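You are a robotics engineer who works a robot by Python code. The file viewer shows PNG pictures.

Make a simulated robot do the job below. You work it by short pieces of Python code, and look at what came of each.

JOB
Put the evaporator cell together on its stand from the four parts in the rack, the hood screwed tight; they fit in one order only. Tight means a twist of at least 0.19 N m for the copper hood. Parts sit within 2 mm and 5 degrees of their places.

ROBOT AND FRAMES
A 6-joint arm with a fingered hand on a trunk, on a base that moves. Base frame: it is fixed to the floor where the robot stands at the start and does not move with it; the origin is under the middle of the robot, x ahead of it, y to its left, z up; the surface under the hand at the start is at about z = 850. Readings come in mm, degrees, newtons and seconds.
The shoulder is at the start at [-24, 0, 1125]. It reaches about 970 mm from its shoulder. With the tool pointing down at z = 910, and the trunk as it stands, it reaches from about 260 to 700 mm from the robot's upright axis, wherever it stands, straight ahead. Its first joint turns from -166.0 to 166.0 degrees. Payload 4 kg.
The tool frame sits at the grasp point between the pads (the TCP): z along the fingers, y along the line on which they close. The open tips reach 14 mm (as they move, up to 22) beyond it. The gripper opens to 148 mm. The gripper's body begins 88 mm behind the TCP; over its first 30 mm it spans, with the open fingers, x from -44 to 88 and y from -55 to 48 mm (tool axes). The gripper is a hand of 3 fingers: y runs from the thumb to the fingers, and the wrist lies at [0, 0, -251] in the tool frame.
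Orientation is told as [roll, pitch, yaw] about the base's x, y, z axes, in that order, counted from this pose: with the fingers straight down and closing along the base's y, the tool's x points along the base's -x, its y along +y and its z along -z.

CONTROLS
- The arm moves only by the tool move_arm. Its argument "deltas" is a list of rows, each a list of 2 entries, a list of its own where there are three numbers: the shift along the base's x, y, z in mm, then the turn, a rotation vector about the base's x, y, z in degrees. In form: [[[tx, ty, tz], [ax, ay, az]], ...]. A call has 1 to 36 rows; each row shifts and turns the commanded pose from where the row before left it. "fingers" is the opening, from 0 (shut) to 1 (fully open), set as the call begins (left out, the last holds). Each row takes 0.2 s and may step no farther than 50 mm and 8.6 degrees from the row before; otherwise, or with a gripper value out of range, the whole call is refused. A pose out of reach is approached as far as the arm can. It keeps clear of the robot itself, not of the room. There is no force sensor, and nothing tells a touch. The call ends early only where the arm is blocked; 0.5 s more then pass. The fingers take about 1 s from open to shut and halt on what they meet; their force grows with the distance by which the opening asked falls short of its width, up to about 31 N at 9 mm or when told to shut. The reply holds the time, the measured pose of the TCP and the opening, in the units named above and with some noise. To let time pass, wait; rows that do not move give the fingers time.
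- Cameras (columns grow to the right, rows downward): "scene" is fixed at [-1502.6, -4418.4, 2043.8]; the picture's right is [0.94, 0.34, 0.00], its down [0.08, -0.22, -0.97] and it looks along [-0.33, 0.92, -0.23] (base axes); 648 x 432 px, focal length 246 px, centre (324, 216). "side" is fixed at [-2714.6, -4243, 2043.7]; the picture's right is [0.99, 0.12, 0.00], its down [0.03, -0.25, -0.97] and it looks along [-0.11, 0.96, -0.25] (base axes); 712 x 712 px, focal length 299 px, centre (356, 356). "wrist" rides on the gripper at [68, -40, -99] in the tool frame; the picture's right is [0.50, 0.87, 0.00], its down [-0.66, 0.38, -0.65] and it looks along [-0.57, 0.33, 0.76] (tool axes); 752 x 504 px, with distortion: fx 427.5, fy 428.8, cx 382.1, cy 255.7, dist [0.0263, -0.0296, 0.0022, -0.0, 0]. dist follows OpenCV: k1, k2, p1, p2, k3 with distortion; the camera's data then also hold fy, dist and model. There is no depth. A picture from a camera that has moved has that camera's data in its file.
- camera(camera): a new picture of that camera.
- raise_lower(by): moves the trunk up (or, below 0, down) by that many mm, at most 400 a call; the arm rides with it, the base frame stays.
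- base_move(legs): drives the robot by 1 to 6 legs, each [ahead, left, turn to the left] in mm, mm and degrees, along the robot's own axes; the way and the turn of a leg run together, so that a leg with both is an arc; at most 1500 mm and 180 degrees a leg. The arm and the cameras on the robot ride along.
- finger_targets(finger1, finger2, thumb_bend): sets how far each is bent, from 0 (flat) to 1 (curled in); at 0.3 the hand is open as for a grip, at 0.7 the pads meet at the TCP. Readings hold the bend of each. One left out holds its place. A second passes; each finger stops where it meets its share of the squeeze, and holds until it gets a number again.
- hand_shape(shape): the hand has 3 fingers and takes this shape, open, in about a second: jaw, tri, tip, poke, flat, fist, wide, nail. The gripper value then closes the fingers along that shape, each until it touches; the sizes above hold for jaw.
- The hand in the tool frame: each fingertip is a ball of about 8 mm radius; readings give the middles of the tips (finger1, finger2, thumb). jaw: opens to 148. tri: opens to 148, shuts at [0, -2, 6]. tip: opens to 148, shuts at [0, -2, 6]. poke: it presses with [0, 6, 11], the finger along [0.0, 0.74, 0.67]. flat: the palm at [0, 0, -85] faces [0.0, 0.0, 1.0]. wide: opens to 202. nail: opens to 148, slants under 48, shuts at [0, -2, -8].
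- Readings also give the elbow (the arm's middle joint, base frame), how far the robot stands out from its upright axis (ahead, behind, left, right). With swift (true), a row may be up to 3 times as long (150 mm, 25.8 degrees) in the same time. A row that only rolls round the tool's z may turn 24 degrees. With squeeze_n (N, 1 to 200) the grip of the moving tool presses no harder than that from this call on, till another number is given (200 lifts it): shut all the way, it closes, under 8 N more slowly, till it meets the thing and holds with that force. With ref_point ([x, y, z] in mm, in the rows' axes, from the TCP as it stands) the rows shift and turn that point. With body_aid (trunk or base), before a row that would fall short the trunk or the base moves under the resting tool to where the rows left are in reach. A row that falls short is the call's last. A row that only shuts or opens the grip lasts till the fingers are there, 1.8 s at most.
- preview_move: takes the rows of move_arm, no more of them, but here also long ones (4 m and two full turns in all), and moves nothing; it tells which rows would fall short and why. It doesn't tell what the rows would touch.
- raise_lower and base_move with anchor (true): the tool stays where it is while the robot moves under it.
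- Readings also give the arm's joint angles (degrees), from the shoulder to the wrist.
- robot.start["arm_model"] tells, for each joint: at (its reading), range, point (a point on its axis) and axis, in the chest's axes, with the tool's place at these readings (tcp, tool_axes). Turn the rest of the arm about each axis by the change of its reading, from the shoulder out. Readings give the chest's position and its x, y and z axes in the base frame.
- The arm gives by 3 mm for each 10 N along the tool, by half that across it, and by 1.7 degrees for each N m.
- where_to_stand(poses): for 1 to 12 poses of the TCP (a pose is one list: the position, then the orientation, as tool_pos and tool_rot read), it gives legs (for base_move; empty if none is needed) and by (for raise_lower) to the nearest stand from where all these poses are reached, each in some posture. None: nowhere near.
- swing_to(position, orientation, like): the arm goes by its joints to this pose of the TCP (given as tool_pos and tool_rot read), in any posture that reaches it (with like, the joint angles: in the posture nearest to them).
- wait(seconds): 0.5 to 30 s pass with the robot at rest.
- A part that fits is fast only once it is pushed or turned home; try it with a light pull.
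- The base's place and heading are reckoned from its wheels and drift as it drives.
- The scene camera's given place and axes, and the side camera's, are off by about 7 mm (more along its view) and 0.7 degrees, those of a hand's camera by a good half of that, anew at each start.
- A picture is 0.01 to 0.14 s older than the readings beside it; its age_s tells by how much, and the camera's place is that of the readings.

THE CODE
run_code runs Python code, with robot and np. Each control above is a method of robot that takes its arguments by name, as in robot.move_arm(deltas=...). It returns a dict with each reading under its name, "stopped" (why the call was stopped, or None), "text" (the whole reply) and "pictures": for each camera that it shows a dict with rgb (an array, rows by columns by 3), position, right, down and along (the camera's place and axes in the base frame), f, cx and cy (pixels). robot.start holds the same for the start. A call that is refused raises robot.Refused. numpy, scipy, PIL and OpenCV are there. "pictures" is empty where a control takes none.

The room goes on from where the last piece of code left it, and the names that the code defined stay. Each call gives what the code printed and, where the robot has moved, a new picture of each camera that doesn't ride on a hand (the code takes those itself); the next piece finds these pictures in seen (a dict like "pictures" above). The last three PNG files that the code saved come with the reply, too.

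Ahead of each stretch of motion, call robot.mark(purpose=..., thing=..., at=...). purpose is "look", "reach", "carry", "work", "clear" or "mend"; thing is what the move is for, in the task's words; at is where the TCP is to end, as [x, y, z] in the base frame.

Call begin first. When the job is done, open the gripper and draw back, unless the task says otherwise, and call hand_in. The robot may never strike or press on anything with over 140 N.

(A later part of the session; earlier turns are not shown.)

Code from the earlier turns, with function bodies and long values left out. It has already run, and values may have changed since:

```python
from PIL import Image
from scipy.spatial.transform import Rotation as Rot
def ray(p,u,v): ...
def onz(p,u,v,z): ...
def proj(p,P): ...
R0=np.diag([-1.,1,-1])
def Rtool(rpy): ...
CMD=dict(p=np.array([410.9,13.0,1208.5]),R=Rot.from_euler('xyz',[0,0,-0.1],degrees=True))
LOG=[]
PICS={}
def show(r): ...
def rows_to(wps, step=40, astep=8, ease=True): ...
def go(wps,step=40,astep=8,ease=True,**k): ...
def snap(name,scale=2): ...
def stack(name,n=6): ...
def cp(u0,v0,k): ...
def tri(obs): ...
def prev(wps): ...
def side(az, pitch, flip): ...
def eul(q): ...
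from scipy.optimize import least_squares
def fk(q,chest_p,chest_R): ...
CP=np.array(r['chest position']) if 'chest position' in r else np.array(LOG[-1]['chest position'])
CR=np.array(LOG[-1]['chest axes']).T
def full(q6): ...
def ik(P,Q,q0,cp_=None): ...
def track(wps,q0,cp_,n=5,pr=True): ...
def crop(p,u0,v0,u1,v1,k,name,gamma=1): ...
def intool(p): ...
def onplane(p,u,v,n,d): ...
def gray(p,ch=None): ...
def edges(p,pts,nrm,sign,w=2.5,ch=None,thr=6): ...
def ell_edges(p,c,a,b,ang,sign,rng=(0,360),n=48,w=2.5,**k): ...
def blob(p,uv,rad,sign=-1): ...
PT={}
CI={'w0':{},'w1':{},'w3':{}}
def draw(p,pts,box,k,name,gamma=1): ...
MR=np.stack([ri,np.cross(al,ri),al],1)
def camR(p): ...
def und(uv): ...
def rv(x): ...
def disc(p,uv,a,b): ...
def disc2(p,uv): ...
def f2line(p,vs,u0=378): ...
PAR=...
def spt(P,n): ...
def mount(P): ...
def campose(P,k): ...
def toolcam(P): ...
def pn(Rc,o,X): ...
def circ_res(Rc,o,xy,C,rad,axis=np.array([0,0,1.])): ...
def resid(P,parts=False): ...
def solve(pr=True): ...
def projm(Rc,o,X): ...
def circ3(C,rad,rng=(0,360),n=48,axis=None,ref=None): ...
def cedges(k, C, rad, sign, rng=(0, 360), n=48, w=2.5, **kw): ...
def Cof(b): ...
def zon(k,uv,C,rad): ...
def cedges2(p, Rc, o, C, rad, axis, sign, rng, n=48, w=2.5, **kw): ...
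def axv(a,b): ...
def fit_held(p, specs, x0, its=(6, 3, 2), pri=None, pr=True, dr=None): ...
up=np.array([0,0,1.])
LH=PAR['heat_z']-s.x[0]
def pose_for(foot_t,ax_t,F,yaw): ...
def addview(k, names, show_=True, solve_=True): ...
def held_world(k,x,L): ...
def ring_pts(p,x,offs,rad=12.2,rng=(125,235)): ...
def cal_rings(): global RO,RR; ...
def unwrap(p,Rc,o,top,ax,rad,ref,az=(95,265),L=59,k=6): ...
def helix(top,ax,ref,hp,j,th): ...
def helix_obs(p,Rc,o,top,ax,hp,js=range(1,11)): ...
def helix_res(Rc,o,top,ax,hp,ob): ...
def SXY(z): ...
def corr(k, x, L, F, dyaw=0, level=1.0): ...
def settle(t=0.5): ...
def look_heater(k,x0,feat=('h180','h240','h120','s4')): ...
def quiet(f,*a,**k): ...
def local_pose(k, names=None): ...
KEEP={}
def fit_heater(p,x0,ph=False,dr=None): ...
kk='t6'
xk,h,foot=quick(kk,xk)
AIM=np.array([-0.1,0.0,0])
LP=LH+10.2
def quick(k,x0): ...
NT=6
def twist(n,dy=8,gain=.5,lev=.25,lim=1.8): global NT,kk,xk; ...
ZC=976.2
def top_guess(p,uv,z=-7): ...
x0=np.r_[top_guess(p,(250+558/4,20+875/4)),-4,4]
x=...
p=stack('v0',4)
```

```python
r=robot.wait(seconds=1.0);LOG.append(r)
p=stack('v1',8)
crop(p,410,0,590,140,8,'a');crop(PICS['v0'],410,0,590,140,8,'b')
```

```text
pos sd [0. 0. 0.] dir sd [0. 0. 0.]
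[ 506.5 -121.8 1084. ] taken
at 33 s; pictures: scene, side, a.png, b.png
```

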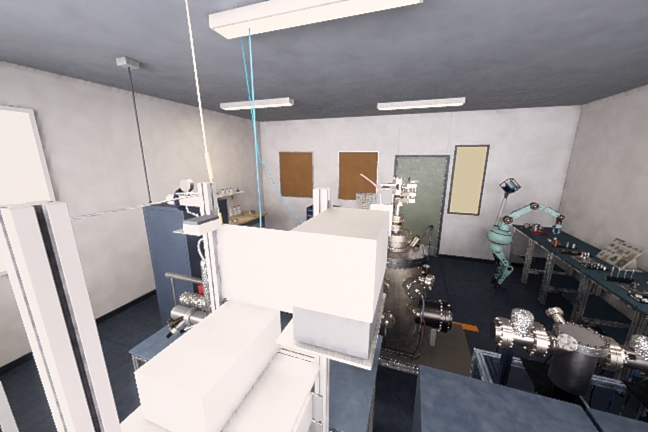

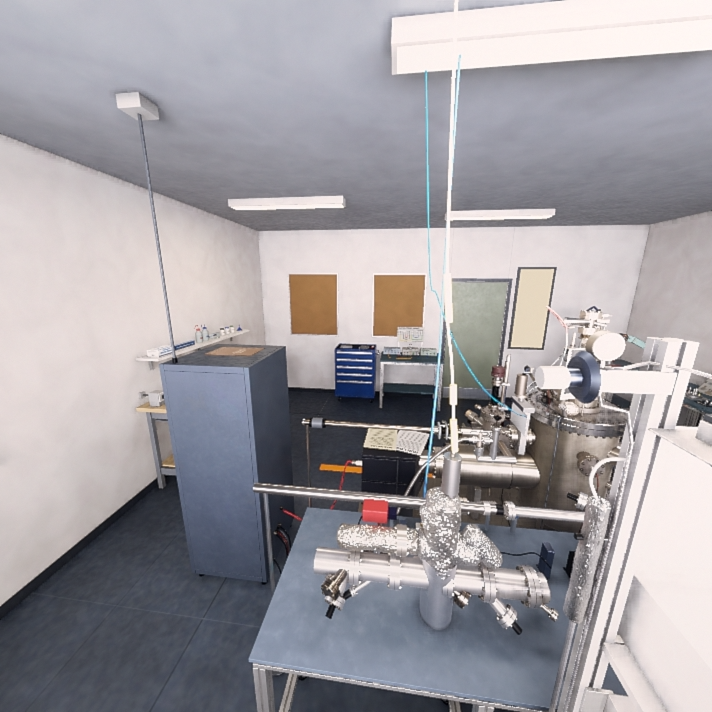

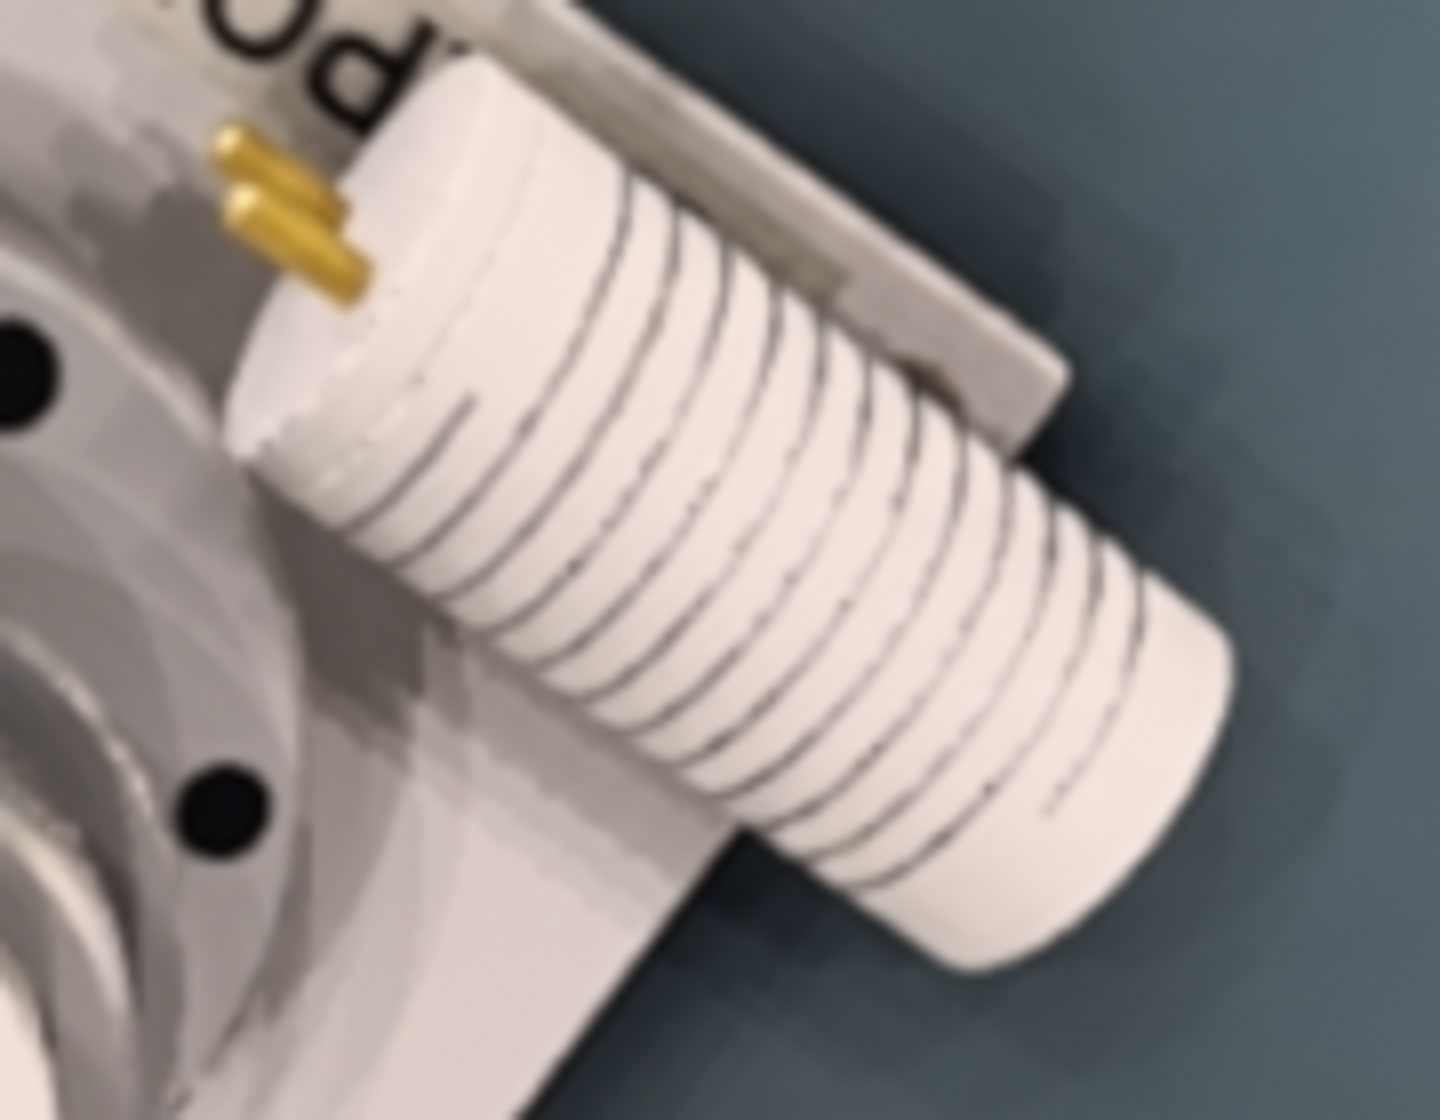

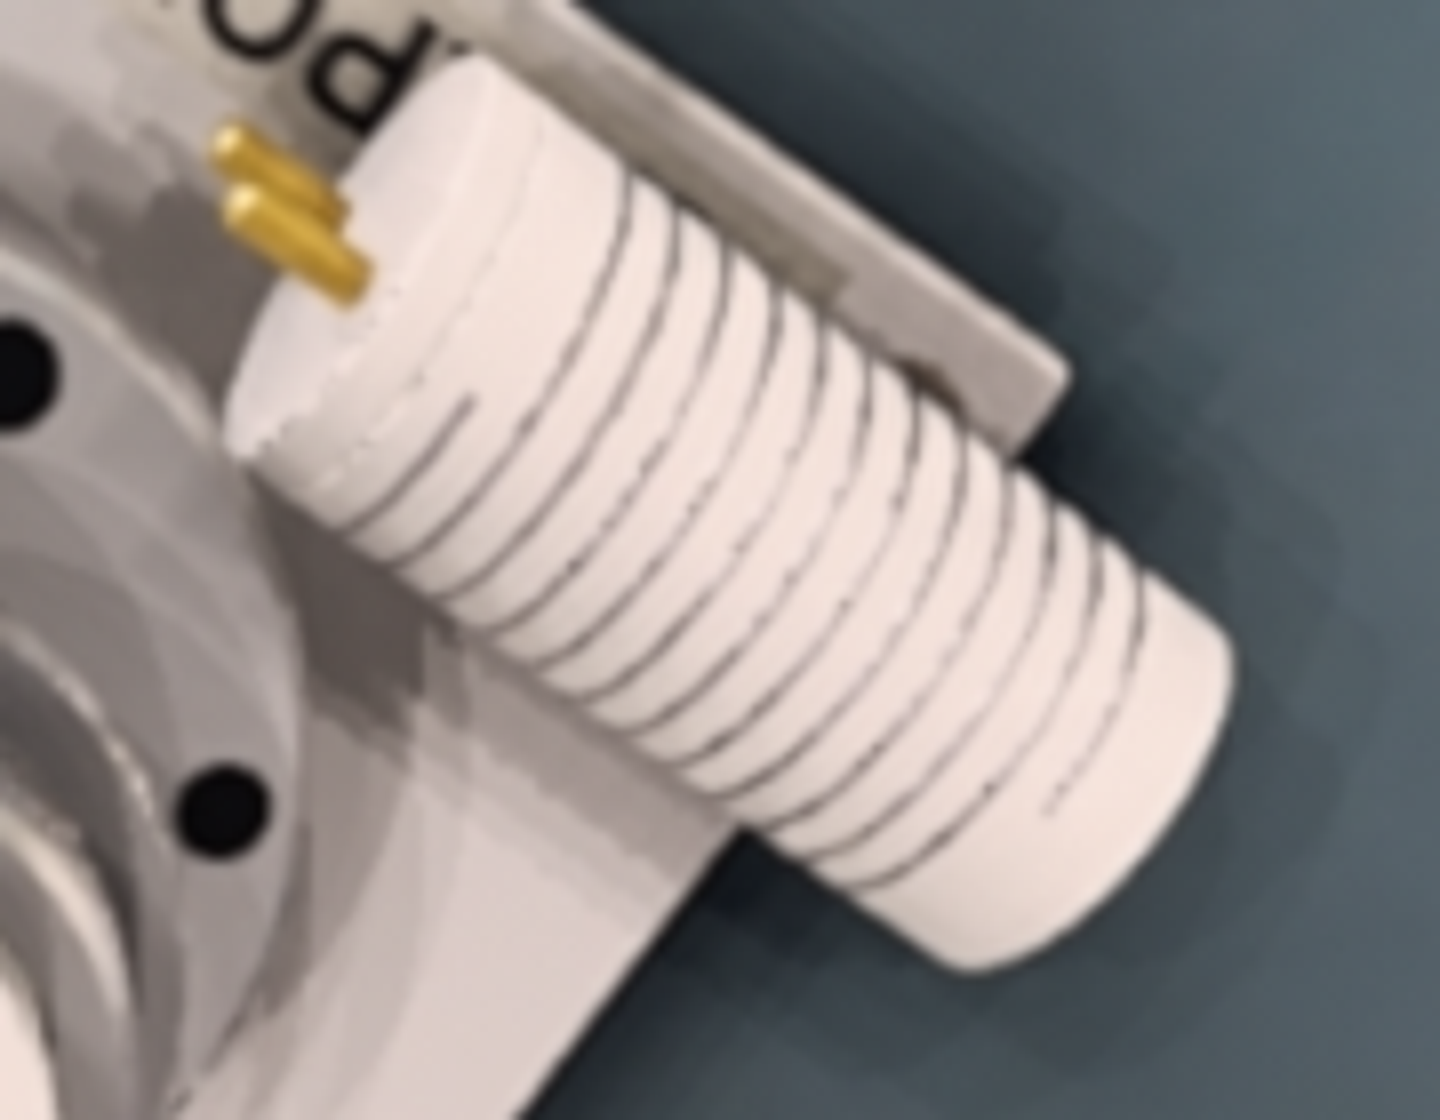

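```python
addview('v1',['h180','h240','h120','h300','s4','p1','p2'][:5],False)
Rc,o=campose(PAR,'v1');fv=cp(310,80,6)
PT['v1']['p1']=np.array(fv(345,343));PT['v1']['p2']=np.array(fv(495,424))
for k in('t2','t3','t4','t8'): PT[k]=KEEP[k];CI[k]={}
solve()
fh=cp(410,0,8)
Rc,o=campose(PAR,'v1')
def frame(az,el):
    a,e=np.radians(az),np.radians(el);ax=np.array([np.cos(a)*np.cos(e),np.sin(a)*np.cos(e),np.sin(e)])
    u=up-ax*ax[2];u/=np.linalg.norm(u);return ax,u,np.cross(ax,u)
def sil(o,C,ax,rad,ds):
    out=[]
    v=o-C;v=v-ax*(v@ax);D=np.linalg.norm(v);v/=D;w=np.cross(ax,v);c=rad/D;s=np.sqrt(1-c*c)
    return [np.array([C+ax*d+rad*(c*v+sg*s*w) for d in ds]) for sg in(1,-1)]
def sil_edges(p,Rc,o,C,ax,rad,ds,w=3,sign=-1,**kw):
    out=[]
    for L,L2 in zip(sil(o,C,ax,rad,ds),sil(o,C,ax,rad+.2,ds)):
        A=projm(Rc,o,L);t=np.gradient(A,axis=0);n=np.c_[t[:,1],-t[:,0]];n/=np.linalg.norm(n,axis=1)[:,None];n*=np.sign(((projm(Rc,o,L2)-A)*n).sum(1))[:,None]
        out.append(edges(p,A,n,sign,w,**kw))
    return out
def sil_res(Rc,o,xy,C,ax,rad):
    d=np.c_[xy,np.ones(len(xy))]@Rc.T;n=np.cross(d,ax);n/=np.linalg.norm(n,axis=1)[:,None]
    return (np.abs(n@(C-o))-rad)*428/np.linalg.norm(np.cross(C-o,ax))
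def heater_pts(F,ax,u):
    # F foot centre, ax toward the top, u toward the wire's ends
    return dict(tipA=F-ax*10+u*6,tipB=F-ax*10-u*6,baseA=F+u*6,baseB=F-u*6)
MARK=dict(tipA=fh(238,203),tipB=fh(227,141),baseA=fh(356,283))
def model(x):
    ax,u,w=frame(x[3],x[4]);t=np.radians(x[5]);return x[:3],ax,u*np.cos(t)+w*np.sin(t)
x=np.array([528,-48,868,90,0,0.]);F0=o+(lambda d:d*(868.5-o[2])/d[2])(Rc@np.r_[und([fh(355,255)])[0],1]);x[:3]=F0
T0=o+(lambda d:d*(868.5-o[2])/d[2])(Rc@np.r_[und([fh(1090,800)])[0],1]);x[3]=np.degrees(np.arctan2(*(T0-F0)[1::-1]));print(F0,T0,x)
for w in(5,3,2):
    F,ax,u=model(x);E=sil_edges(p,Rc,o,F,ax,12.26,np.linspace(3,56,30),w);Et=cedges2(p,Rc,o,F+ax*LH,12.26,ax,-1,(110,250),w=w);Ef=cedges2(p,Rc,o,F,12.26,ax,-1,(-70,70),w=w)
    def f(x):
        F,ax,u=model(x);H=heater_pts(F,ax,u)
        mk=[F-ax*9.3+u*6,F-ax*9.3-u*6,F+u*6]
        return np.concatenate([sil_res(Rc,o,und(e),F,ax,12.26)/2 for e in E]+[circ_res(Rc,o,und(Et),F+ax*LH,12.26,ax)/2,circ_res(Rc,o,und(Ef),F,12.26,ax)/2,((pn(Rc,o,np.array(mk))-und(list(MARK.values())))*428).ravel()])
    s=least_squares(f,x,loss='soft_l1',f_scale=.3);x=s.x
print(x.round(2),s.fun[-6:].round(2),np.std(s.fun));XL=x.copy();F,ax,u=model(x);print('foot',F,'top',F+ax*LH,'u',u)
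draw(p,E+[Et,Ef,projm(Rc,o,list(heater_pts(F,ax,u).values())),projm(Rc,o,[F+ax*d+u*12.3 for d in np.arange(0,58,2)])],(410,0,590,140),8,'a')
```

```text
mrx=0.06(0.08) mry=0.14(0.07) mrz=0.32(0.08) mtx=2.05(0.31) mty=0.03(1.68) mtz=-0.15(1.94) sx=572.92(0.69) sy=-80.42(0.34) syaw=-0.05(0.09) sa=52.01(0.09) sz=856.01(2.50) hr=29.31(0.06) hz=868.56(2.50) pa=6.02(0.07) pz=917.01(2.49) pyaw=-0.32(0.65) rx=592.74(1.07) ry=-280.52(0.45) ryaw=-0.10(0.10) ra=142.24(0.59) rb=28.06(0.15) rz=856.44(2.76) heat_x=562.76(0.77) heat_y=-280.31(0.39) heat_z=924.62(2.54) heat_o=12.23(0.08) heat_i=9.42(0.07) sh_x=628.04(1.05) sh_y=-280.33(0.41) sh_z=921.15(2.62) sh_o=17.77(0.11) sh_i=15.49(0.10) hood_x=496.54(0.70) hood_y=-279.46(0.42) hood_z=939.59(2.52) hood_o=23.89(0.11) hood_i=7.71(0.08) dr=67.06(6.38) dz=-38.06(14.28) dh=24.61(10.18) t1_0=-0.91(200.00) t1_1=1.14(200.00) t1_2=-0.30(200.00) t1_3=0.01(200.00) t1_4=0.03(200.00) t1_5=0.02(200.00) t5_0=-0.58(200.00) t5_1=-0.03(200.00) t5_2=-0.31(200.00) t5_3=0.00(200.00) t5_4=0.02(200.00) t5_5=0.00(200.00) u0_0=-0.54(200.00) u0_1=-0.00(200.00) u0_2=-0.34(200.00) u0_3=0.00(200.00) u0_4=0.02(200.00) u0_5=-0.00(200.00) u1_0=-0.55(200.00) u1_1=0.00(200.00) u1_2=-0.30(200.00) u1_3=0.00(200.00) u1_4=0.02(200.00) u1_5=-0.00(200.00) u2_0=-0.55(200.00) u2_1=0.01(200.00) u2_2=-0.35(200.00) u2_3=0.00(200.00) u2_4=0.02(200.00) u2_5=-0.01(200.00) u3_0=-0.55(200.00) u3_1=0.01(200.00) u3_2=-0.32(200.00) u3_3=0.00(200.00) u3_4=0.02(200.00) u3_5=-0.01(200.00) u4_0=-0.53(200.00) u4_1=-0.00(200.00) u4_2=-0.36(200.00) u4_3=0.00(200.00) u4_4=0.02(200.00) u4_5=-0.01(200.00) u5_0=-0.54(200.00) u5_1=-0.08(200.00) u5_2=-0.35(200.00) u5_3=0.00(200.00) u5_4=0.02(200.00) u5_5=-0.01(200.00) t6_0=-0.70(200.00) t6_1=0.43(200.00) t6_2=-0.92(200.00) t6_3=0.00(200.00) t6_4=0.03(200.00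) t6_5=0.01(200.00) t7_0=0.36(200.00) t7_1=0.72(200.00) t7_2=0.27(200.00) t7_3=0.02(200.00) t7_4=-0.01(200.00) t7_5=0.00(200.00) t9_0=-0.43(200.00) t9_1=-0.17(200.00) t9_2=-0.03(200.00) t9_3=-0.00(200.00) t9_4=0.01(200.00) t9_5=-0.01(200.00)
w0 [-0.08 -0.02  0.27 -0.03  0.    0.04]
w1 [ 0.23  0.14  0.41  0.08 -0.03 -0.11]
w3 [-0.13  0.45 -0.27  0.12  0.01 -0.02]
w4 [-0.09 -0.05  0.47 -0.01 -0.01  0.03]
w7 [-0.64 -0.11  0.07 -0.02  0.06  0.01]
w6 [ 0.18 -0.3  -0.56 -0.08 -0.03  0.06]
w8 [ 0.51 -0.42  0.01 -0.04 -0.05  0.01]
w9 [ 0.69 -0.27 -0.75 -0.01 -0.02  0.  ]
v1 [ 0.05  0.17  0.17 -0.    0.01 -0.03]
t2 [-0.39 -0.14  0.03 -0.01  0.04 -0.03]
t3 [-0.62  0.5  -0.21  0.06  0.07  0.01]
t4 [ 0.19 -0.07  0.36 -0.   -0.03 -0.02]
t8 [ 0.05  0.17 -0.16  0.02  0.    0.  ]
{'w0pt': 0.43, 'w0prior': 0.35, 'w1pt': 0.41, 'w1heat_o': 0.18, 'w1heat_i': 0.26, 'w1sh_o': 0.18, 'w1sh_i': 0.43, 'w1hood_o': 0.34, 'w1hood_i': 0.25, 'w1prior': 0.85, 'w3pt': 0.26, 'w3heat_o': 0.16, 'w3heat_i': 0.25, 'w3sh_o': 0.55, 'w3sh_i': 0.61, 'w3hood_o': 0.21, 'w3prior': 0.8, 'w4pt': 0.38, 'w4heat_o': 0.28, 'w4heat_i': 0.31, 'w4prior': 0.47, 'w7pt': 0.36, 'w7prior': 0.69, 'w6pt': 0.31, 'w6prior': 0.8, 'w8pt': 0.29, 'w8prior': 0.68, 'w9pt': 0.56, 'w9prior': 0.96, 'v1pt': 0.27, 'v1prior': 0.28, 't2pt': 0.38, 't2prior': 0.47, 't3pt': 0.19, 't3prior': 0.89, 't4pt': 0.51, 't4prior': 0.43, 't8pt': 0.28, 't8prior': 0.23, 'f2': 0.37, 'fd': 0.2, 'mp': 0.54}
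[528.32233062 -66.44919002 868.5       ] [530.69214606  -7.79370518 868.5       ] [528.32233062 -66.44919002 868.5         87.68637809   0.
   0.        ]
[528.64 -66.37 868.81  87.6   -1.12   2.33] [-0.42 -0.96 -1.73 -0.36  1.43  1.29] 0.32741316488386507
foot [528.63703332 -66.36556446 868.8063542 ] top [531.04217015  -8.99652793 867.68439797] u [0.0413812  0.01780211 0.99898483]
at 33 s; pictures: a.png
```

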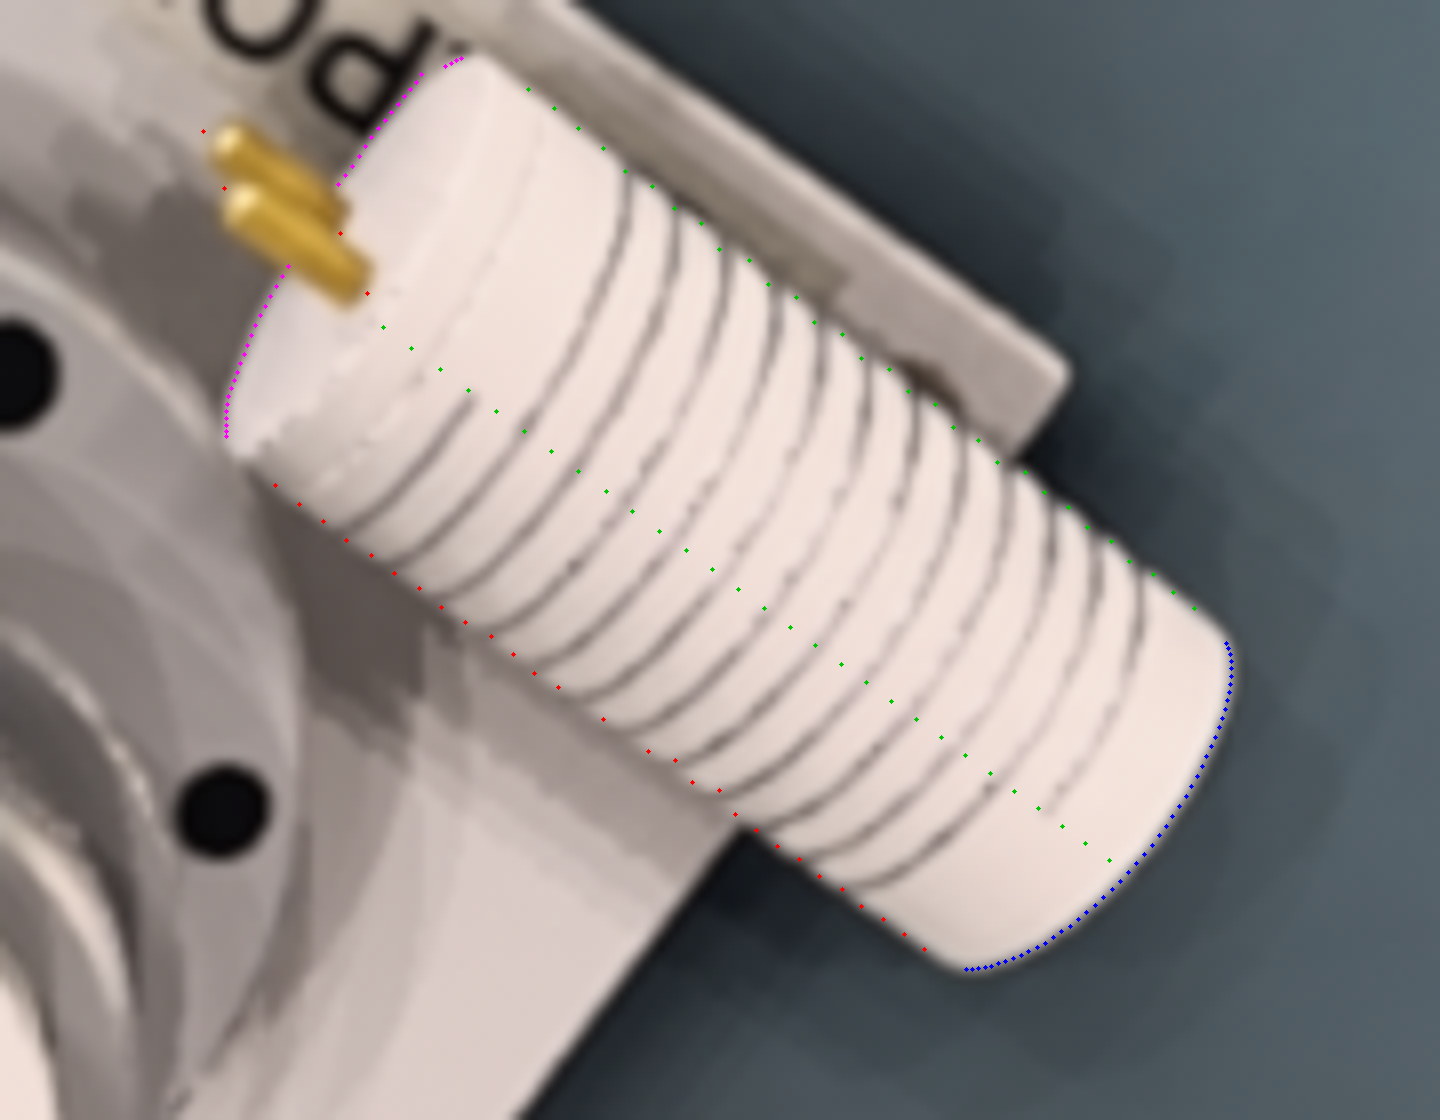

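```python
for k in [k for k in list(PAR) if k[:-2] in KEEP and k[:-2] not in PT]: PAR.pop(k)
def Q_of(xt,zt):
    zt=np.array(zt,float);zt/=np.linalg.norm(zt);xt=np.array(xt,float);xt=xt-zt*(xt@zt);xt/=np.linalg.norm(xt)
    return Rot.from_matrix(np.stack([xt,np.cross(zt,xt),zt],1)@R0.T)
F,ax,u=model(XL);axh=np.array([ax[0],ax[1],0]);axh/=np.linalg.norm(axh)
q0=LOG[-1]['joint angles'];print(q0)
for lean in(10,13):
    l=np.radians(lean);Qp=Q_of(-axh,-up*np.cos(l)-axh*np.sin(l));Tp=Qp.as_matrix()@R0
    G=F+ax*31;G[2]=868.2;Pp=G-Tp@np.array([0,-8.5,6]);print('lean',lean,Pp,eul(Qp))
    q=track([(Pp+[0,0,70],Qp),(Pp,Qp),(Pp+[-10,0,80],Qp)],q0,CP)
    for sg in(1,-1):
        Qi=Q_of(-up,np.array([0,sg*np.cos(l),-np.sin(l)]))
        Qm=Q_of(-up,np.array([np.cos(l),0,-np.sin(l)]))
        print(' side',sg)
        track(([] if sg==1 else [([600,-60,1020],Q_of(-up,[.7,.7,-.2])),([620,-60,1020],Qm)])+[([573,-80,1000],Qi),([573,-80,949],Qi)],q,CP,n=10)
```

```text
[7.9, 36.2, 0.0, 75.4, 0.7, 61.8, -98.2]
lean 10 [521.48638925 -34.00166716 874.10884652] [ 0.         10.         87.59934022]
[521. -34. 944.] q [  -1.   31.   93.  -13.   50. -168.] err 0.0 min q5 50 elbow [ 240.    5. 1393.] wrist [ 523.   10. 1191.]
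[521. -34. 874.] q [  -1.   38.   94.  -15.   42. -165.] err 0.0 min q5 42 elbow [ 270.    5. 1359.] wrist [ 523.   10. 1121.]
[511. -34. 954.] q [  -1.   29.   95.  -13.   50. -168.] err 0.0 min q5 43 elbow [ 230.    4. 1402.] wrist [ 513.   10. 1201.]
 side 1
[ 573  -80 1000] q [  27.   86.    2.   81.  115. -172.] err 135.9 min q5 49 elbow [ 306. -169. 1067.] wrist [ 617. -325. 1074.]
[573 -80 949] q [  27.   90.    2.   80.  115. -172.] err 128.4 min q5 115 elbow [ 302. -168. 1044.] wrist [ 612. -324. 1030.]
 side -1
[ 600  -60 1020] q [  28.   85.    2.   79.   92. -172.] err 184.3 min q5 42 elbow [ 305. -175. 1077.] wrist [ 613. -336. 1094.]
[ 620  -60 1020] q [  23.   88.    2.   81.   55. -172.] err 292.7 min q5 55 elbow [ 314. -148. 1057.] wrist [ 634. -286. 1055.]
[ 573  -80 1000] q [-14.  89.   2. -79. 111.  11.] err 301.8 min q5 53 elbow [ 331.   94. 1043.] wrist [ 667.  180. 1028.]
[573 -80 949] q [-14.  94.   2. -78. 110.  16.] err 74.4 min q5 110 elbow [ 323.   93. 1014.] wrist [657. 179. 972.]
lean 13 [521.49928284 -33.69412006 874.04622039] [ 0.         13.         87.59934022]
[521. -34. 944.] q [  -2.   32.   93.  -17.   50. -164.] err 0.0 min q5 50 elbow [ 242.   10. 1391.] wrist [ 524.   23. 1188.]
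[521. -34. 874.] q [  -2.   39.   94.  -20.   43. -161.] err 0.0 min q5 43 elbow [ 272.   11. 1357.] wrist [ 524.   23. 1118.]
[511. -34. 954.] q [  -2.   29.   95.  -17.   50. -164.] err 0.0 min q5 44 elbow [ 232.   10. 1401.] wrist [ 514.   23. 1198.]
 side 1
[ 573  -80 1000] q [  27.   85.    2.   79.  115. -172.] err 156.7 min q5 50 elbow [ 308. -168. 1074.] wrist [ 620. -321. 1087.]
[573 -80 949] q [  27.   89.    2.   77.  115. -172.] err 129.5 min q5 115 elbow [ 304. -166. 1051.] wrist [ 616. -321. 1043.]
 side -1
[ 600  -60 1020] q [  28.   85.    2.   79.   92. -172.] err 183.6 min q5 41 elbow [ 305. -175. 1077.] wrist [ 613. -336. 1094.]
[ 620  -60 1020] q [  21.   80.    2.   56.   56. -146.] err 289.3 min q5 56 elbow [ 327. -132. 1106.] wrist [ 651. -250. 1150.]
[ 573  -80 1000] q [-14.  88.   2. -77. 111.  11.] err 297.4 min q5 55 elbow [ 333.   93. 1051.] wrist [ 670.  178. 1042.]
[573 -80 949] q [-14.  93.   2. -76. 109.  15.] err 76.2 min q5 109 elbow [ 326.   92. 1021.] wrist [661. 177. 985.]
at 33 s; pictures: none, as the robot has not moved
```

```python
def all_ik(P,Q,cp_=None):
    sols=[]
    for q4 in(-120,-40,40,120):
        for q5 in(-70,70):
            for q6 in(-120,0,120):
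                q,e=ik(np.array(P,float),Q,[0,50,0,70,q4,q5,q6],cp_)
                if e<.5 and not any(np.abs(q-s).max()<3 for s in sols): sols.append(q)
    return sols
l=np.radians(10)
for sg in(1,-1):
    Qi=Q_of(-up,np.array([0,sg*np.cos(l),-np.sin(l)]))
    for z in(949,1010):
        for q in all_ik([573,-80,z],Qi):
            pts=fk(q,CP,CR)[2];print(sg,z,q.round(0),'elbow',pts[3].round(0),'wrist',pts[5].round(0))
```

```text
1 949 [  28.   73.    0.   45. -112. -108.  -42.] elbow [ 307. -174. 1157.] wrist [ 573. -327.  993.]
1 949 [ 28.  73.   0.  45.  68. 108. 138.] elbow [ 307. -174. 1157.] wrist [ 573. -327.  993.]
1 1010 [  29.   65.    0.   50. -112. -110.  -39.] elbow [ 302. -170. 1204.] wrist [ 573. -327. 1054.]
1 1010 [ 29.  65.   0.  50.  68. 110. 141.] elbow [ 302. -170. 1204.] wrist [ 573. -327. 1054.]
-1 949 [-15.  61.   0.  70. -73.  94.  51.] elbow [ 327.   92. 1226.] wrist [573. 167. 993.]
-1 949 [ -15.   61.    0.   70.  107.  -94. -129.] elbow [ 327.   92. 1226.] wrist [573. 167. 993.]
-1 1010 [-15.  54.   0.  73. -74.  95.  47.] elbow [ 312.   88. 1269.] wrist [ 573.  167. 1054.]
-1 1010 [ -15.   54.    0.   73.  106.  -95. -133.] elbow [ 312.   88. 1269.] wrist [ 573.  167. 1054.]
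at 33 s; pictures: none, as the robot has not moved
```

```python
l=np.radians(11);Qp=Q_of(-axh,-up*np.cos(l)-axh*np.sin(l));Tp=Qp.as_matrix()@R0
G=F+ax*31;G[2]=868.2;Pp=G-Tp@np.array([0,-8.5,6]);print(Pp,eul(Qp))
robot.mark(purpose='mend',thing='heater: pick it up from the plate',at=Pp.round().tolist())
r=go([(Pp+[0,0,85],eul(Qp)),(Pp+[0,0,40],None)],step=18,astep=8,fingers=52/148,squeeze_n=10)
p=stack('v2',6)
Image.fromarray(p['rgb']).resize((1504,1008),Image.LANCZOS).save('a.png')
```

```text
[521.49070216 -33.89879262 874.0897631 ] [6.36110936e-15 1.10000000e+01 8.75993402e+01]
t 36.4 pos [521.4, -34.8, 913.2] rot [-0.3, 11.0, 87.6] w 51.0 stop None | cmd [521.5 -33.9 914.1] [ 0.  11.  87.6]
   tips [[28.6, 17.0, 5.6], [-29.3, 17.5, 5.9], [0.3, -33.6, 5.8]] q [-1.4, 34.3, 0.0, 93.4, -15.7, 46.4, -165.1] base [4.5, 1.5, -0.1]
pos sd [0. 0. 0.] dir sd [0. 0. 0.]
[ 560.4  -84.8 1022.3] taken
at 36 s; pictures: scene, side, a.png
```

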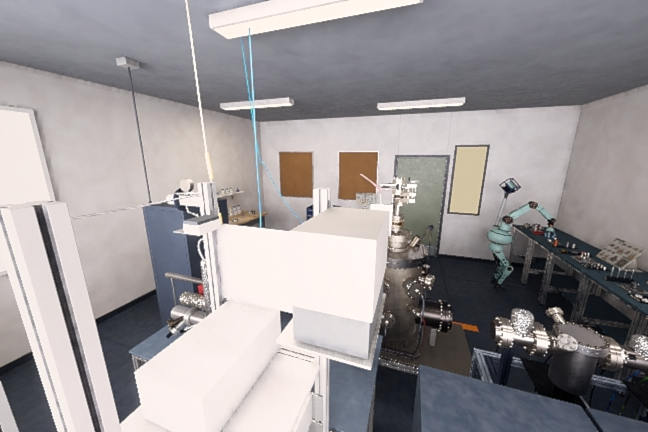

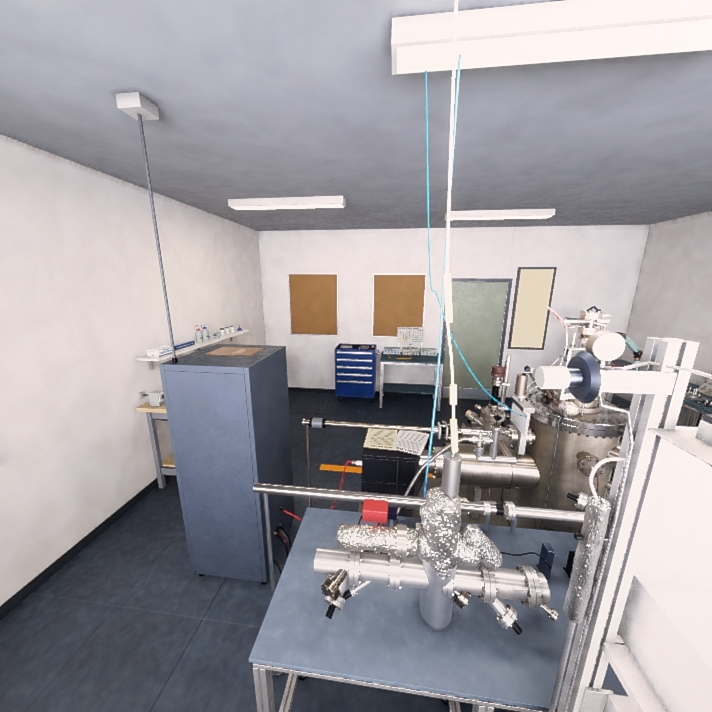

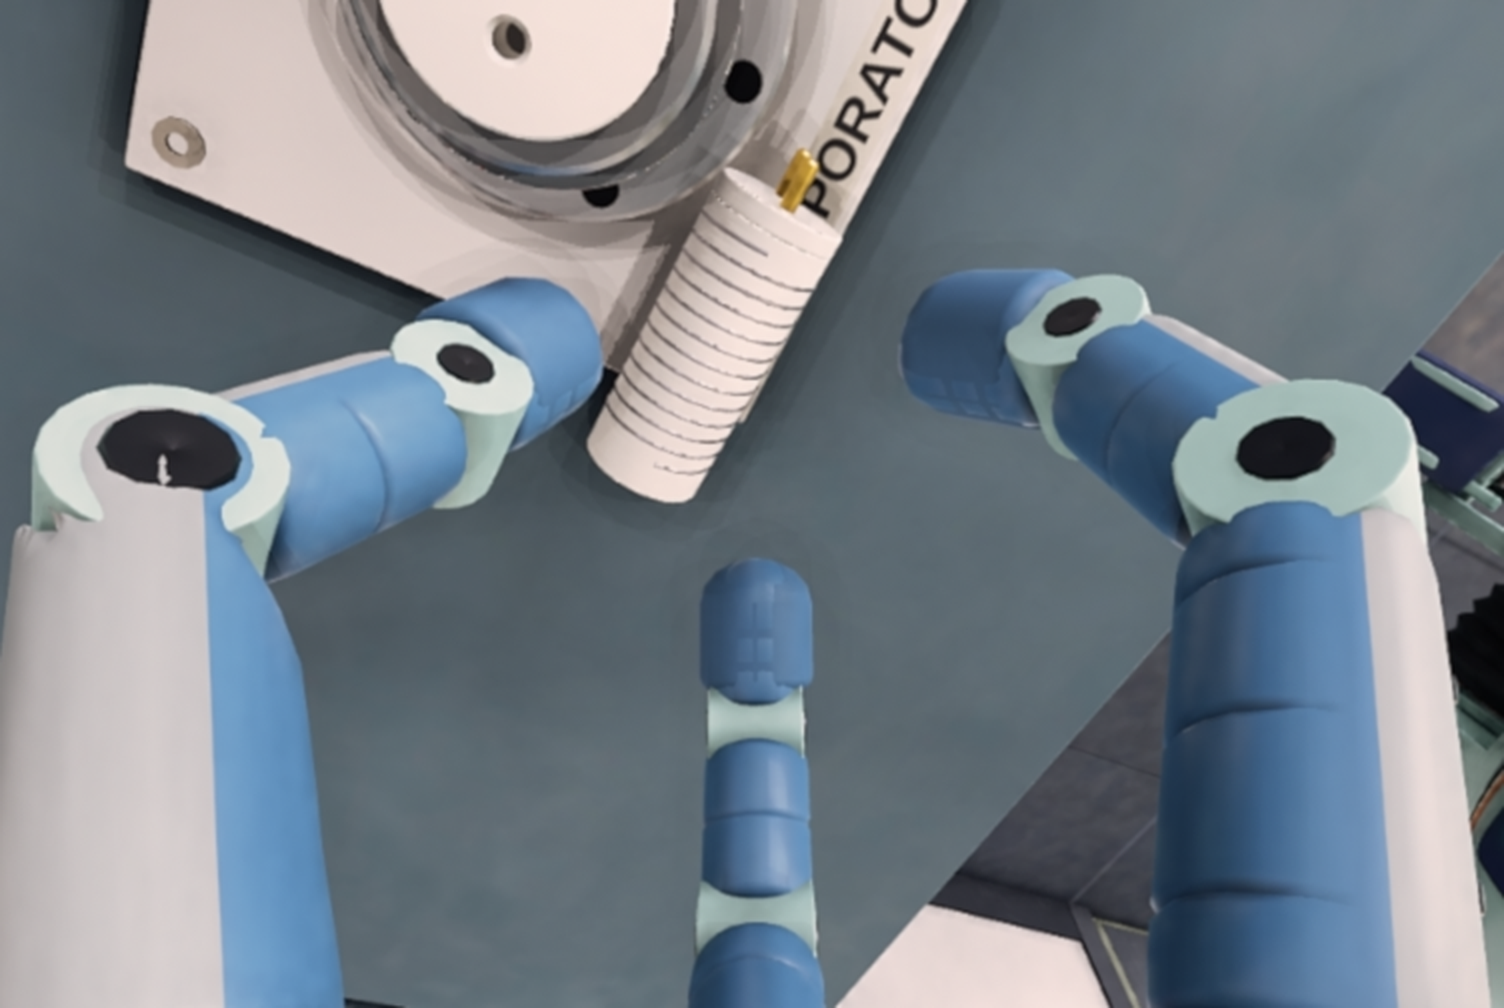

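```python
p=PICS['v2'];Rc,o=campose(PAR,'v2')
print(projm(Rc,o,[spt(PAR,n) for n in('s3','h180','h120','p2')]).round(1))
addview('v2',['s3','h180'])
crop(p,225,0,285,50,16,'b')
e=cedges2(p,Rc,o,spt(PAR,'p2'),2.2,up,1,(0,352),w=4,thr=3)
s=least_squares(lambda x:circ_res(Rc,o,und(e),np.r_[x[:2],PAR['pz']],x[2]),np.r_[spt(PAR,'p2')[:2],2.2],loss='soft_l1',f_scale=.3);print(s.x)
PAR['cer_z']=PAR['pz'];PAR['cer_o']=15.2
CI['v2']['cer_o']=cedges('v2',SXY(PAR['pz']),15.2,-1,(-70,45),w=5)
CI['v1']['cer_o']=cedges('v1',SXY(PAR['pz']),15.2,-1,(-85,85),w=3)
CI['w1']['cer_o']=cedges('w1',SXY(PAR['pz']),15.2,-1,(-50,50),w=2)
CI['w0']['cer_o']=cedges('w0',SXY(PAR['pz']),15.2,-1,(-60,60),w=2)
draw(p,[CI['v2']['cer_o'],e],(160,0,400,120),6,'a')
solve()
```

```text
[[ 85.1  70.5]
 [369.   39.6]
 [297.   93.3]
 [248.3  17.8]]
v2 s3 [85.1 70.5] [89. 71.]
v2 h180 [369.   39.6] [371.2  40.7]
[572.2016902  -74.71268819   2.05555299]
mrx=0.11(0.07) mry=0.18(0.07) mrz=0.31(0.07) mtx=1.87(0.27) mty=0.08(1.31) mtz=-0.67(1.71) sx=572.43(0.31) sy=-80.58(0.26) syaw=-0.04(0.09) sa=52.01(0.08) sz=856.24(2.11) hr=29.31(0.06) hz=868.80(2.11) pa=6.02(0.07) pz=917.26(2.11) pyaw=-0.31(0.66) rx=592.36(0.91) ry=-280.67(0.40) ryaw=-0.07(0.09) ra=142.19(0.59) rb=28.06(0.15) rz=856.58(2.42) heat_x=562.40(0.54) heat_y=-280.50(0.33) heat_z=924.88(2.17) heat_o=12.23(0.08) heat_i=9.41(0.07) sh_x=627.66(0.90) sh_y=-280.47(0.37) sh_z=921.36(2.25) sh_o=17.76(0.11) sh_i=15.49(0.10) hood_x=496.21(0.43) hood_y=-279.67(0.35) hood_z=939.88(2.15) hood_o=23.88(0.11) hood_i=7.71(0.08) dr=64.72(5.90) dz=-44.03(12.53) dh=28.90(9.26) cer_z=917.96(2.11) cer_o=15.08(0.10)
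w0 [-0.05 -0.02  0.66 -0.01  0.01  0.03]
w1 [ 0.31  0.2   0.37  0.08 -0.04 -0.11]
w3 [-0.09  0.48 -0.38  0.12 -0.   -0.02]
w4 [-0.09 -0.05  0.38 -0.02 -0.01  0.02]
w7 [-0.68 -0.12  0.03 -0.02  0.07  0.01]
w6 [ 0.21 -0.33 -0.65 -0.09 -0.03  0.06]
w8 [ 0.46 -0.43 -0.03 -0.04 -0.04  0.  ]
w9 [ 0.63 -0.28 -0.8  -0.01 -0.02 -0.  ]
v1 [-0.02  0.23 -0.11  0.02  0.01 -0.03]
t2 [-0.42 -0.26 -0.01 -0.02  0.05 -0.04]
t3 [-0.66  0.33 -0.24  0.04  0.08 -0.  ]
t4 [ 0.16 -0.1   0.32 -0.01 -0.03 -0.02]
t8 [-0.01  0.22 -0.2   0.02  0.01  0.  ]
v2 [ 0.13  0.14  0.63 -0.01  0.01  0.02]
{'w0pt': 0.5, 'w0cer_o': 0.39, 'w0prior': 0.62, 'w1pt': 0.45, 'w1heat_o': 0.17, 'w1heat_i': 0.26, 'w1sh_o': 0.18, 'w1sh_i': 0.43, 'w1hood_o': 0.33, 'w1hood_i': 0.25, 'w1cer_o': 0.15, 'w1prior': 0.85, 'w3pt': 0.28, 'w3heat_o': 0.16, 'w3heat_i': 0.24, 'w3sh_o': 0.56, 'w3sh_i': 0.62, 'w3hood_o': 0.21, 'w3prior': 0.82, 'w4pt': 0.37, 'w4heat_o': 0.28, 'w4heat_i': 0.3, 'w4prior': 0.39, 'w7pt': 0.33, 'w7prior': 0.73, 'w6pt': 0.32, 'w6prior': 0.89, 'w8pt': 0.28, 'w8prior': 0.65, 'w9pt': 0.58, 'w9prior': 0.97, 'v1pt': 0.4, 'v1cer_o': 0.26, 'v1prior': 0.3, 't2pt': 0.37, 't2prior': 0.56, 't3pt': 0.2, 't3prior': 0.83, 't4pt': 0.47, 't4prior': 0.38, 't8pt': 0.33, 't8prior': 0.3, 'v2pt': 0.28, 'v2cer_o': 0.16, 'v2prior': 0.61, 'f2': 0.46, 'fd': 0.25, 'mp': 0.54}
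at 36 s; pictures: b.png, a.png
```

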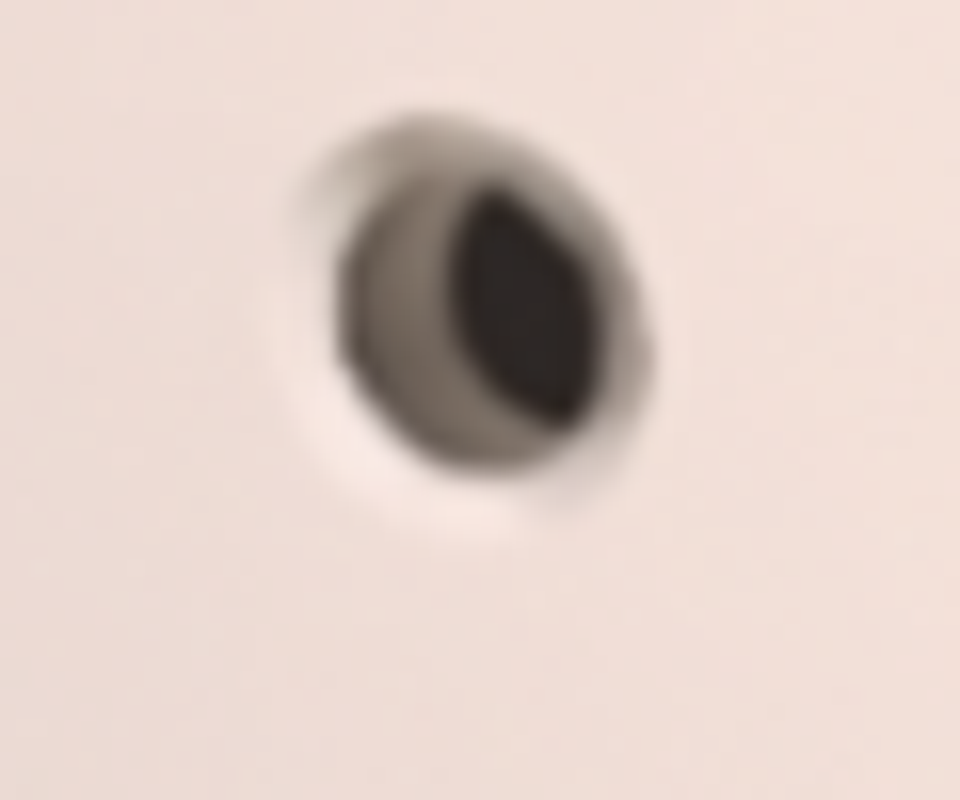

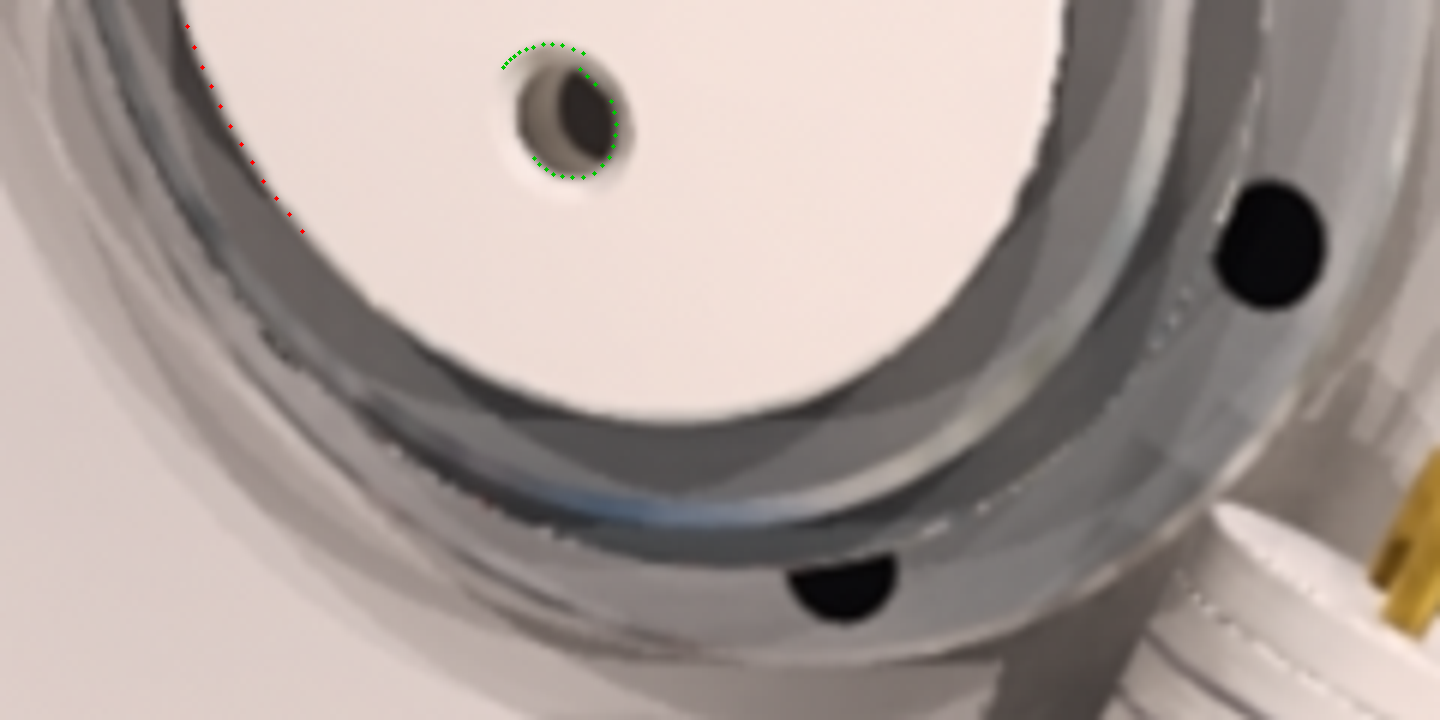

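```python
CI['v2']['cer_o']=cedges('v2',SXY(PAR['cer_z']),15.1,-1,(-180,180),n=90,w=3)
quiet(solve);print({k:round(PAR[k],2) for k in('sx','sy','cer_z','cer_o','hz','sz','mtx','mty','mtz')},toolcam(PAR)[1])
def heater_edges(p,Rc,o,F,ax,w,ds=np.linspace(3,56,30),top=(110,250),foot=(-70,70)):
    return dict(sil=sil_edges(p,Rc,o,F,ax,12.26,ds,w),top=cedges2(p,Rc,o,F+ax*LH,12.26,ax,-1,top,w=w) if top else [],foot=cedges2(p,Rc,o,F,12.26,ax,-1,foot,w=w) if foot else [])
def heater_res(Rc,o,F,ax,E):
    out=[sil_res(Rc,o,und(e),F,ax,12.26)/2 for e in E['sil'] if len(e)]
    if len(E['top']):out.append(circ_res(Rc,o,und(E['top']),F+ax*LH,12.26,ax)/2)
    if len(E['foot']):out.append(circ_res(Rc,o,und(E['foot']),F,12.26,ax)/2)
    return np.concatenate(out)
x=XL[:5].copy()
for w in(4,2):
    F,ax,u=model(np.r_[x,0]);EE={k:heater_edges(PICS[k],*campose(PAR,k),F,ax,w) for k in('v1','v2')}
    s=least_squares(lambda x:np.concatenate([heater_res(*campose(PAR,k),*model(np.r_[x,0])[:2],EE[k]) for k in EE]),x,loss='soft_l1',f_scale=.2);x=s.x
print(x,np.std(s.fun));XL[:5]=x;F,ax,u=model(XL)
Rc,o=campose(PAR,'v2');Rt,ot=toolcam(PAR);T=Rc@Rt.T;print('TCP',o-T@ot,'cmd',CMD['p'])
E=EE['v2'];draw(p,E['sil']+[E['top'],E['foot'],projm(Rc,o,list(heater_pts(F,ax,u).values()))],(280,60,440,260),6,'a')
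```

```text
{'sx': np.float64(572.32), 'sy': np.float64(-80.58), 'cer_z': np.float64(917.89), 'cer_o': np.float64(15.19), 'hz': np.float64(868.88), 'sz': np.float64(856.32), 'mtx': np.float64(1.8), 'mty': np.float64(-0.01), 'mtz': np.float64(-0.83)} [ 69.36904831 -38.7160714  -99.62060088]
[528.15396043 -66.54528789 868.92022528  87.67861802  -1.07472625] 0.2793588309588316
TCP [522.87755376 -35.40490229 912.57480988] cmd [521.49070216 -33.89879262 914.0897631 ]
at 36 s; pictures: a.png
```

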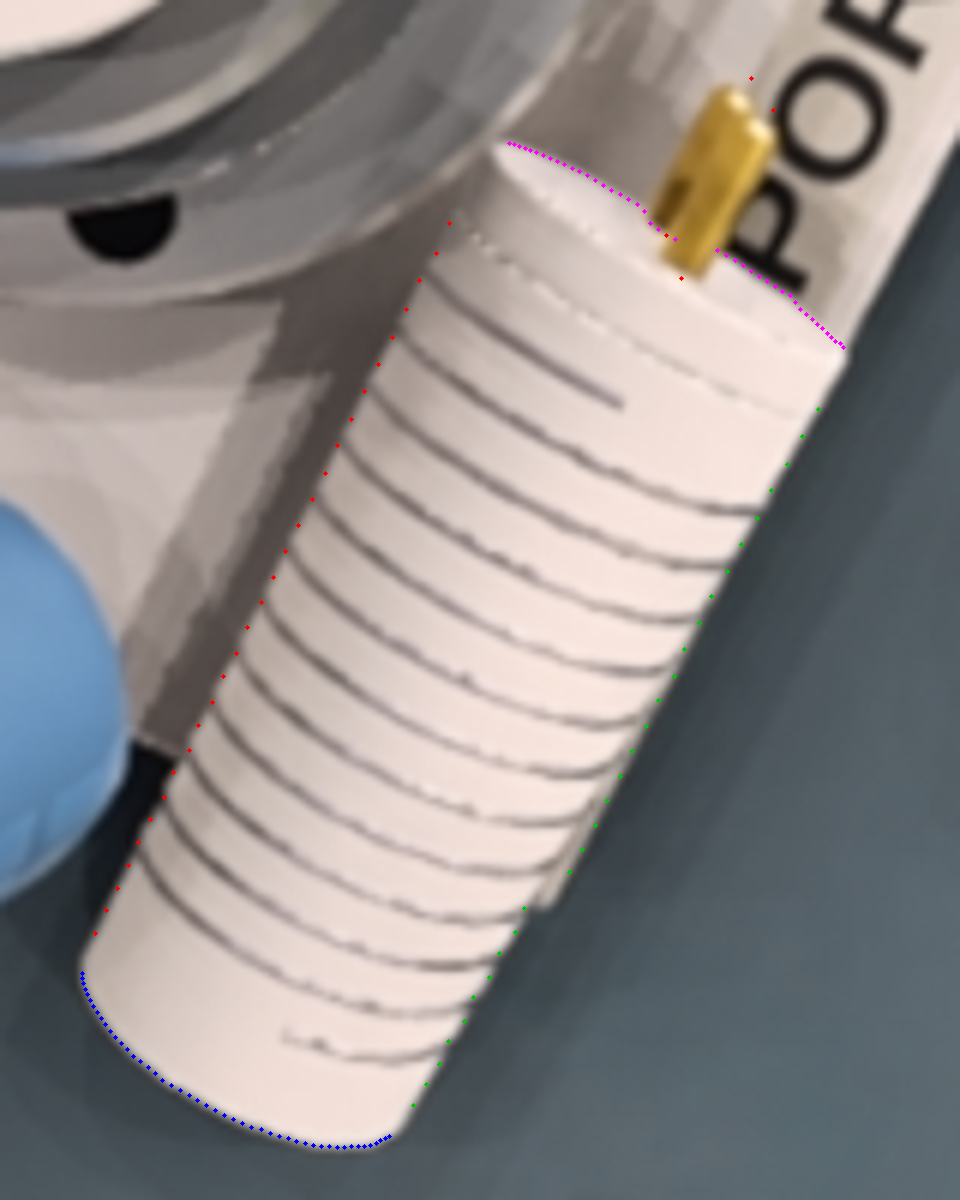

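```python
A=np.array([intool(PICS[k])['position'] for k in PICS if k not in('t3b','w2','v0') and not k.startswith('u')]);print(A.mean(0),A.std(0),len(A))
B=np.array([np.degrees(Rot.from_matrix(MR.T@camR(intool(PICS[k]))).as_rotvec()) for k in PICS]);print(B.mean(0),B.std(0))
MC=A.mean(0);MR=MR@rv(B.mean(0));quiet(solve)
print({k:round(float(PAR[k]),2) for k in('sx','sy','cer_z','cer_o','hz','sz','mtx','mty','mtz')},toolcam(PAR)[1])
s=least_squares(lambda x:np.concatenate([heater_res(*campose(PAR,k),*model(np.r_[x,0])[:2],EE[k]) for k in EE]),XL[:5],loss='soft_l1',f_scale=.2);XL[:5]=s.x;print(XL)
def tcp_cam(k):
    Rc,o=campose(PAR,k);Rt,ot=toolcam(PAR);T=Rc@Rt.T;return o-T@ot,T
print(tcp_cam('v2')[0],CMD['p'],LOG[-1]['tool_pos'])
F,ax,u=model(XL);G=F+ax*31;Pp=G-Tp@np.array([0,-8.5,6]);print(G,Pp)
```

```text
[ 67.5975034  -39.96752041 -98.62143212] [0.80671541 0.66025399 0.91282442] 20
[-0.02734068  0.00806341  0.00291122] [0.09869615 0.06261721 0.10237376]
{'sx': 572.28, 'sy': -80.5, 'cer_z': 918.21, 'cer_o': 15.19, 'hz': 869.2, 'sz': 856.65, 'mtx': 1.9, 'mty': 0.19, 'mtz': -1.07} [ 69.02415639 -38.60308466 -99.55532789]
[528.10862452 -66.46935738 869.23559856  87.68679325  -1.07463641
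   2.32680249]
[522.966958   -35.6969522  912.99201216] [521.49070216 -33.89879262 914.0897631 ] [521.4, -34.8, 913.2]
[529.35962977 -35.50006679 868.6541984 ] [520.91504449 -34.00017675 874.5439615 ]
at 36 s; pictures: none, as the robot has not moved
```

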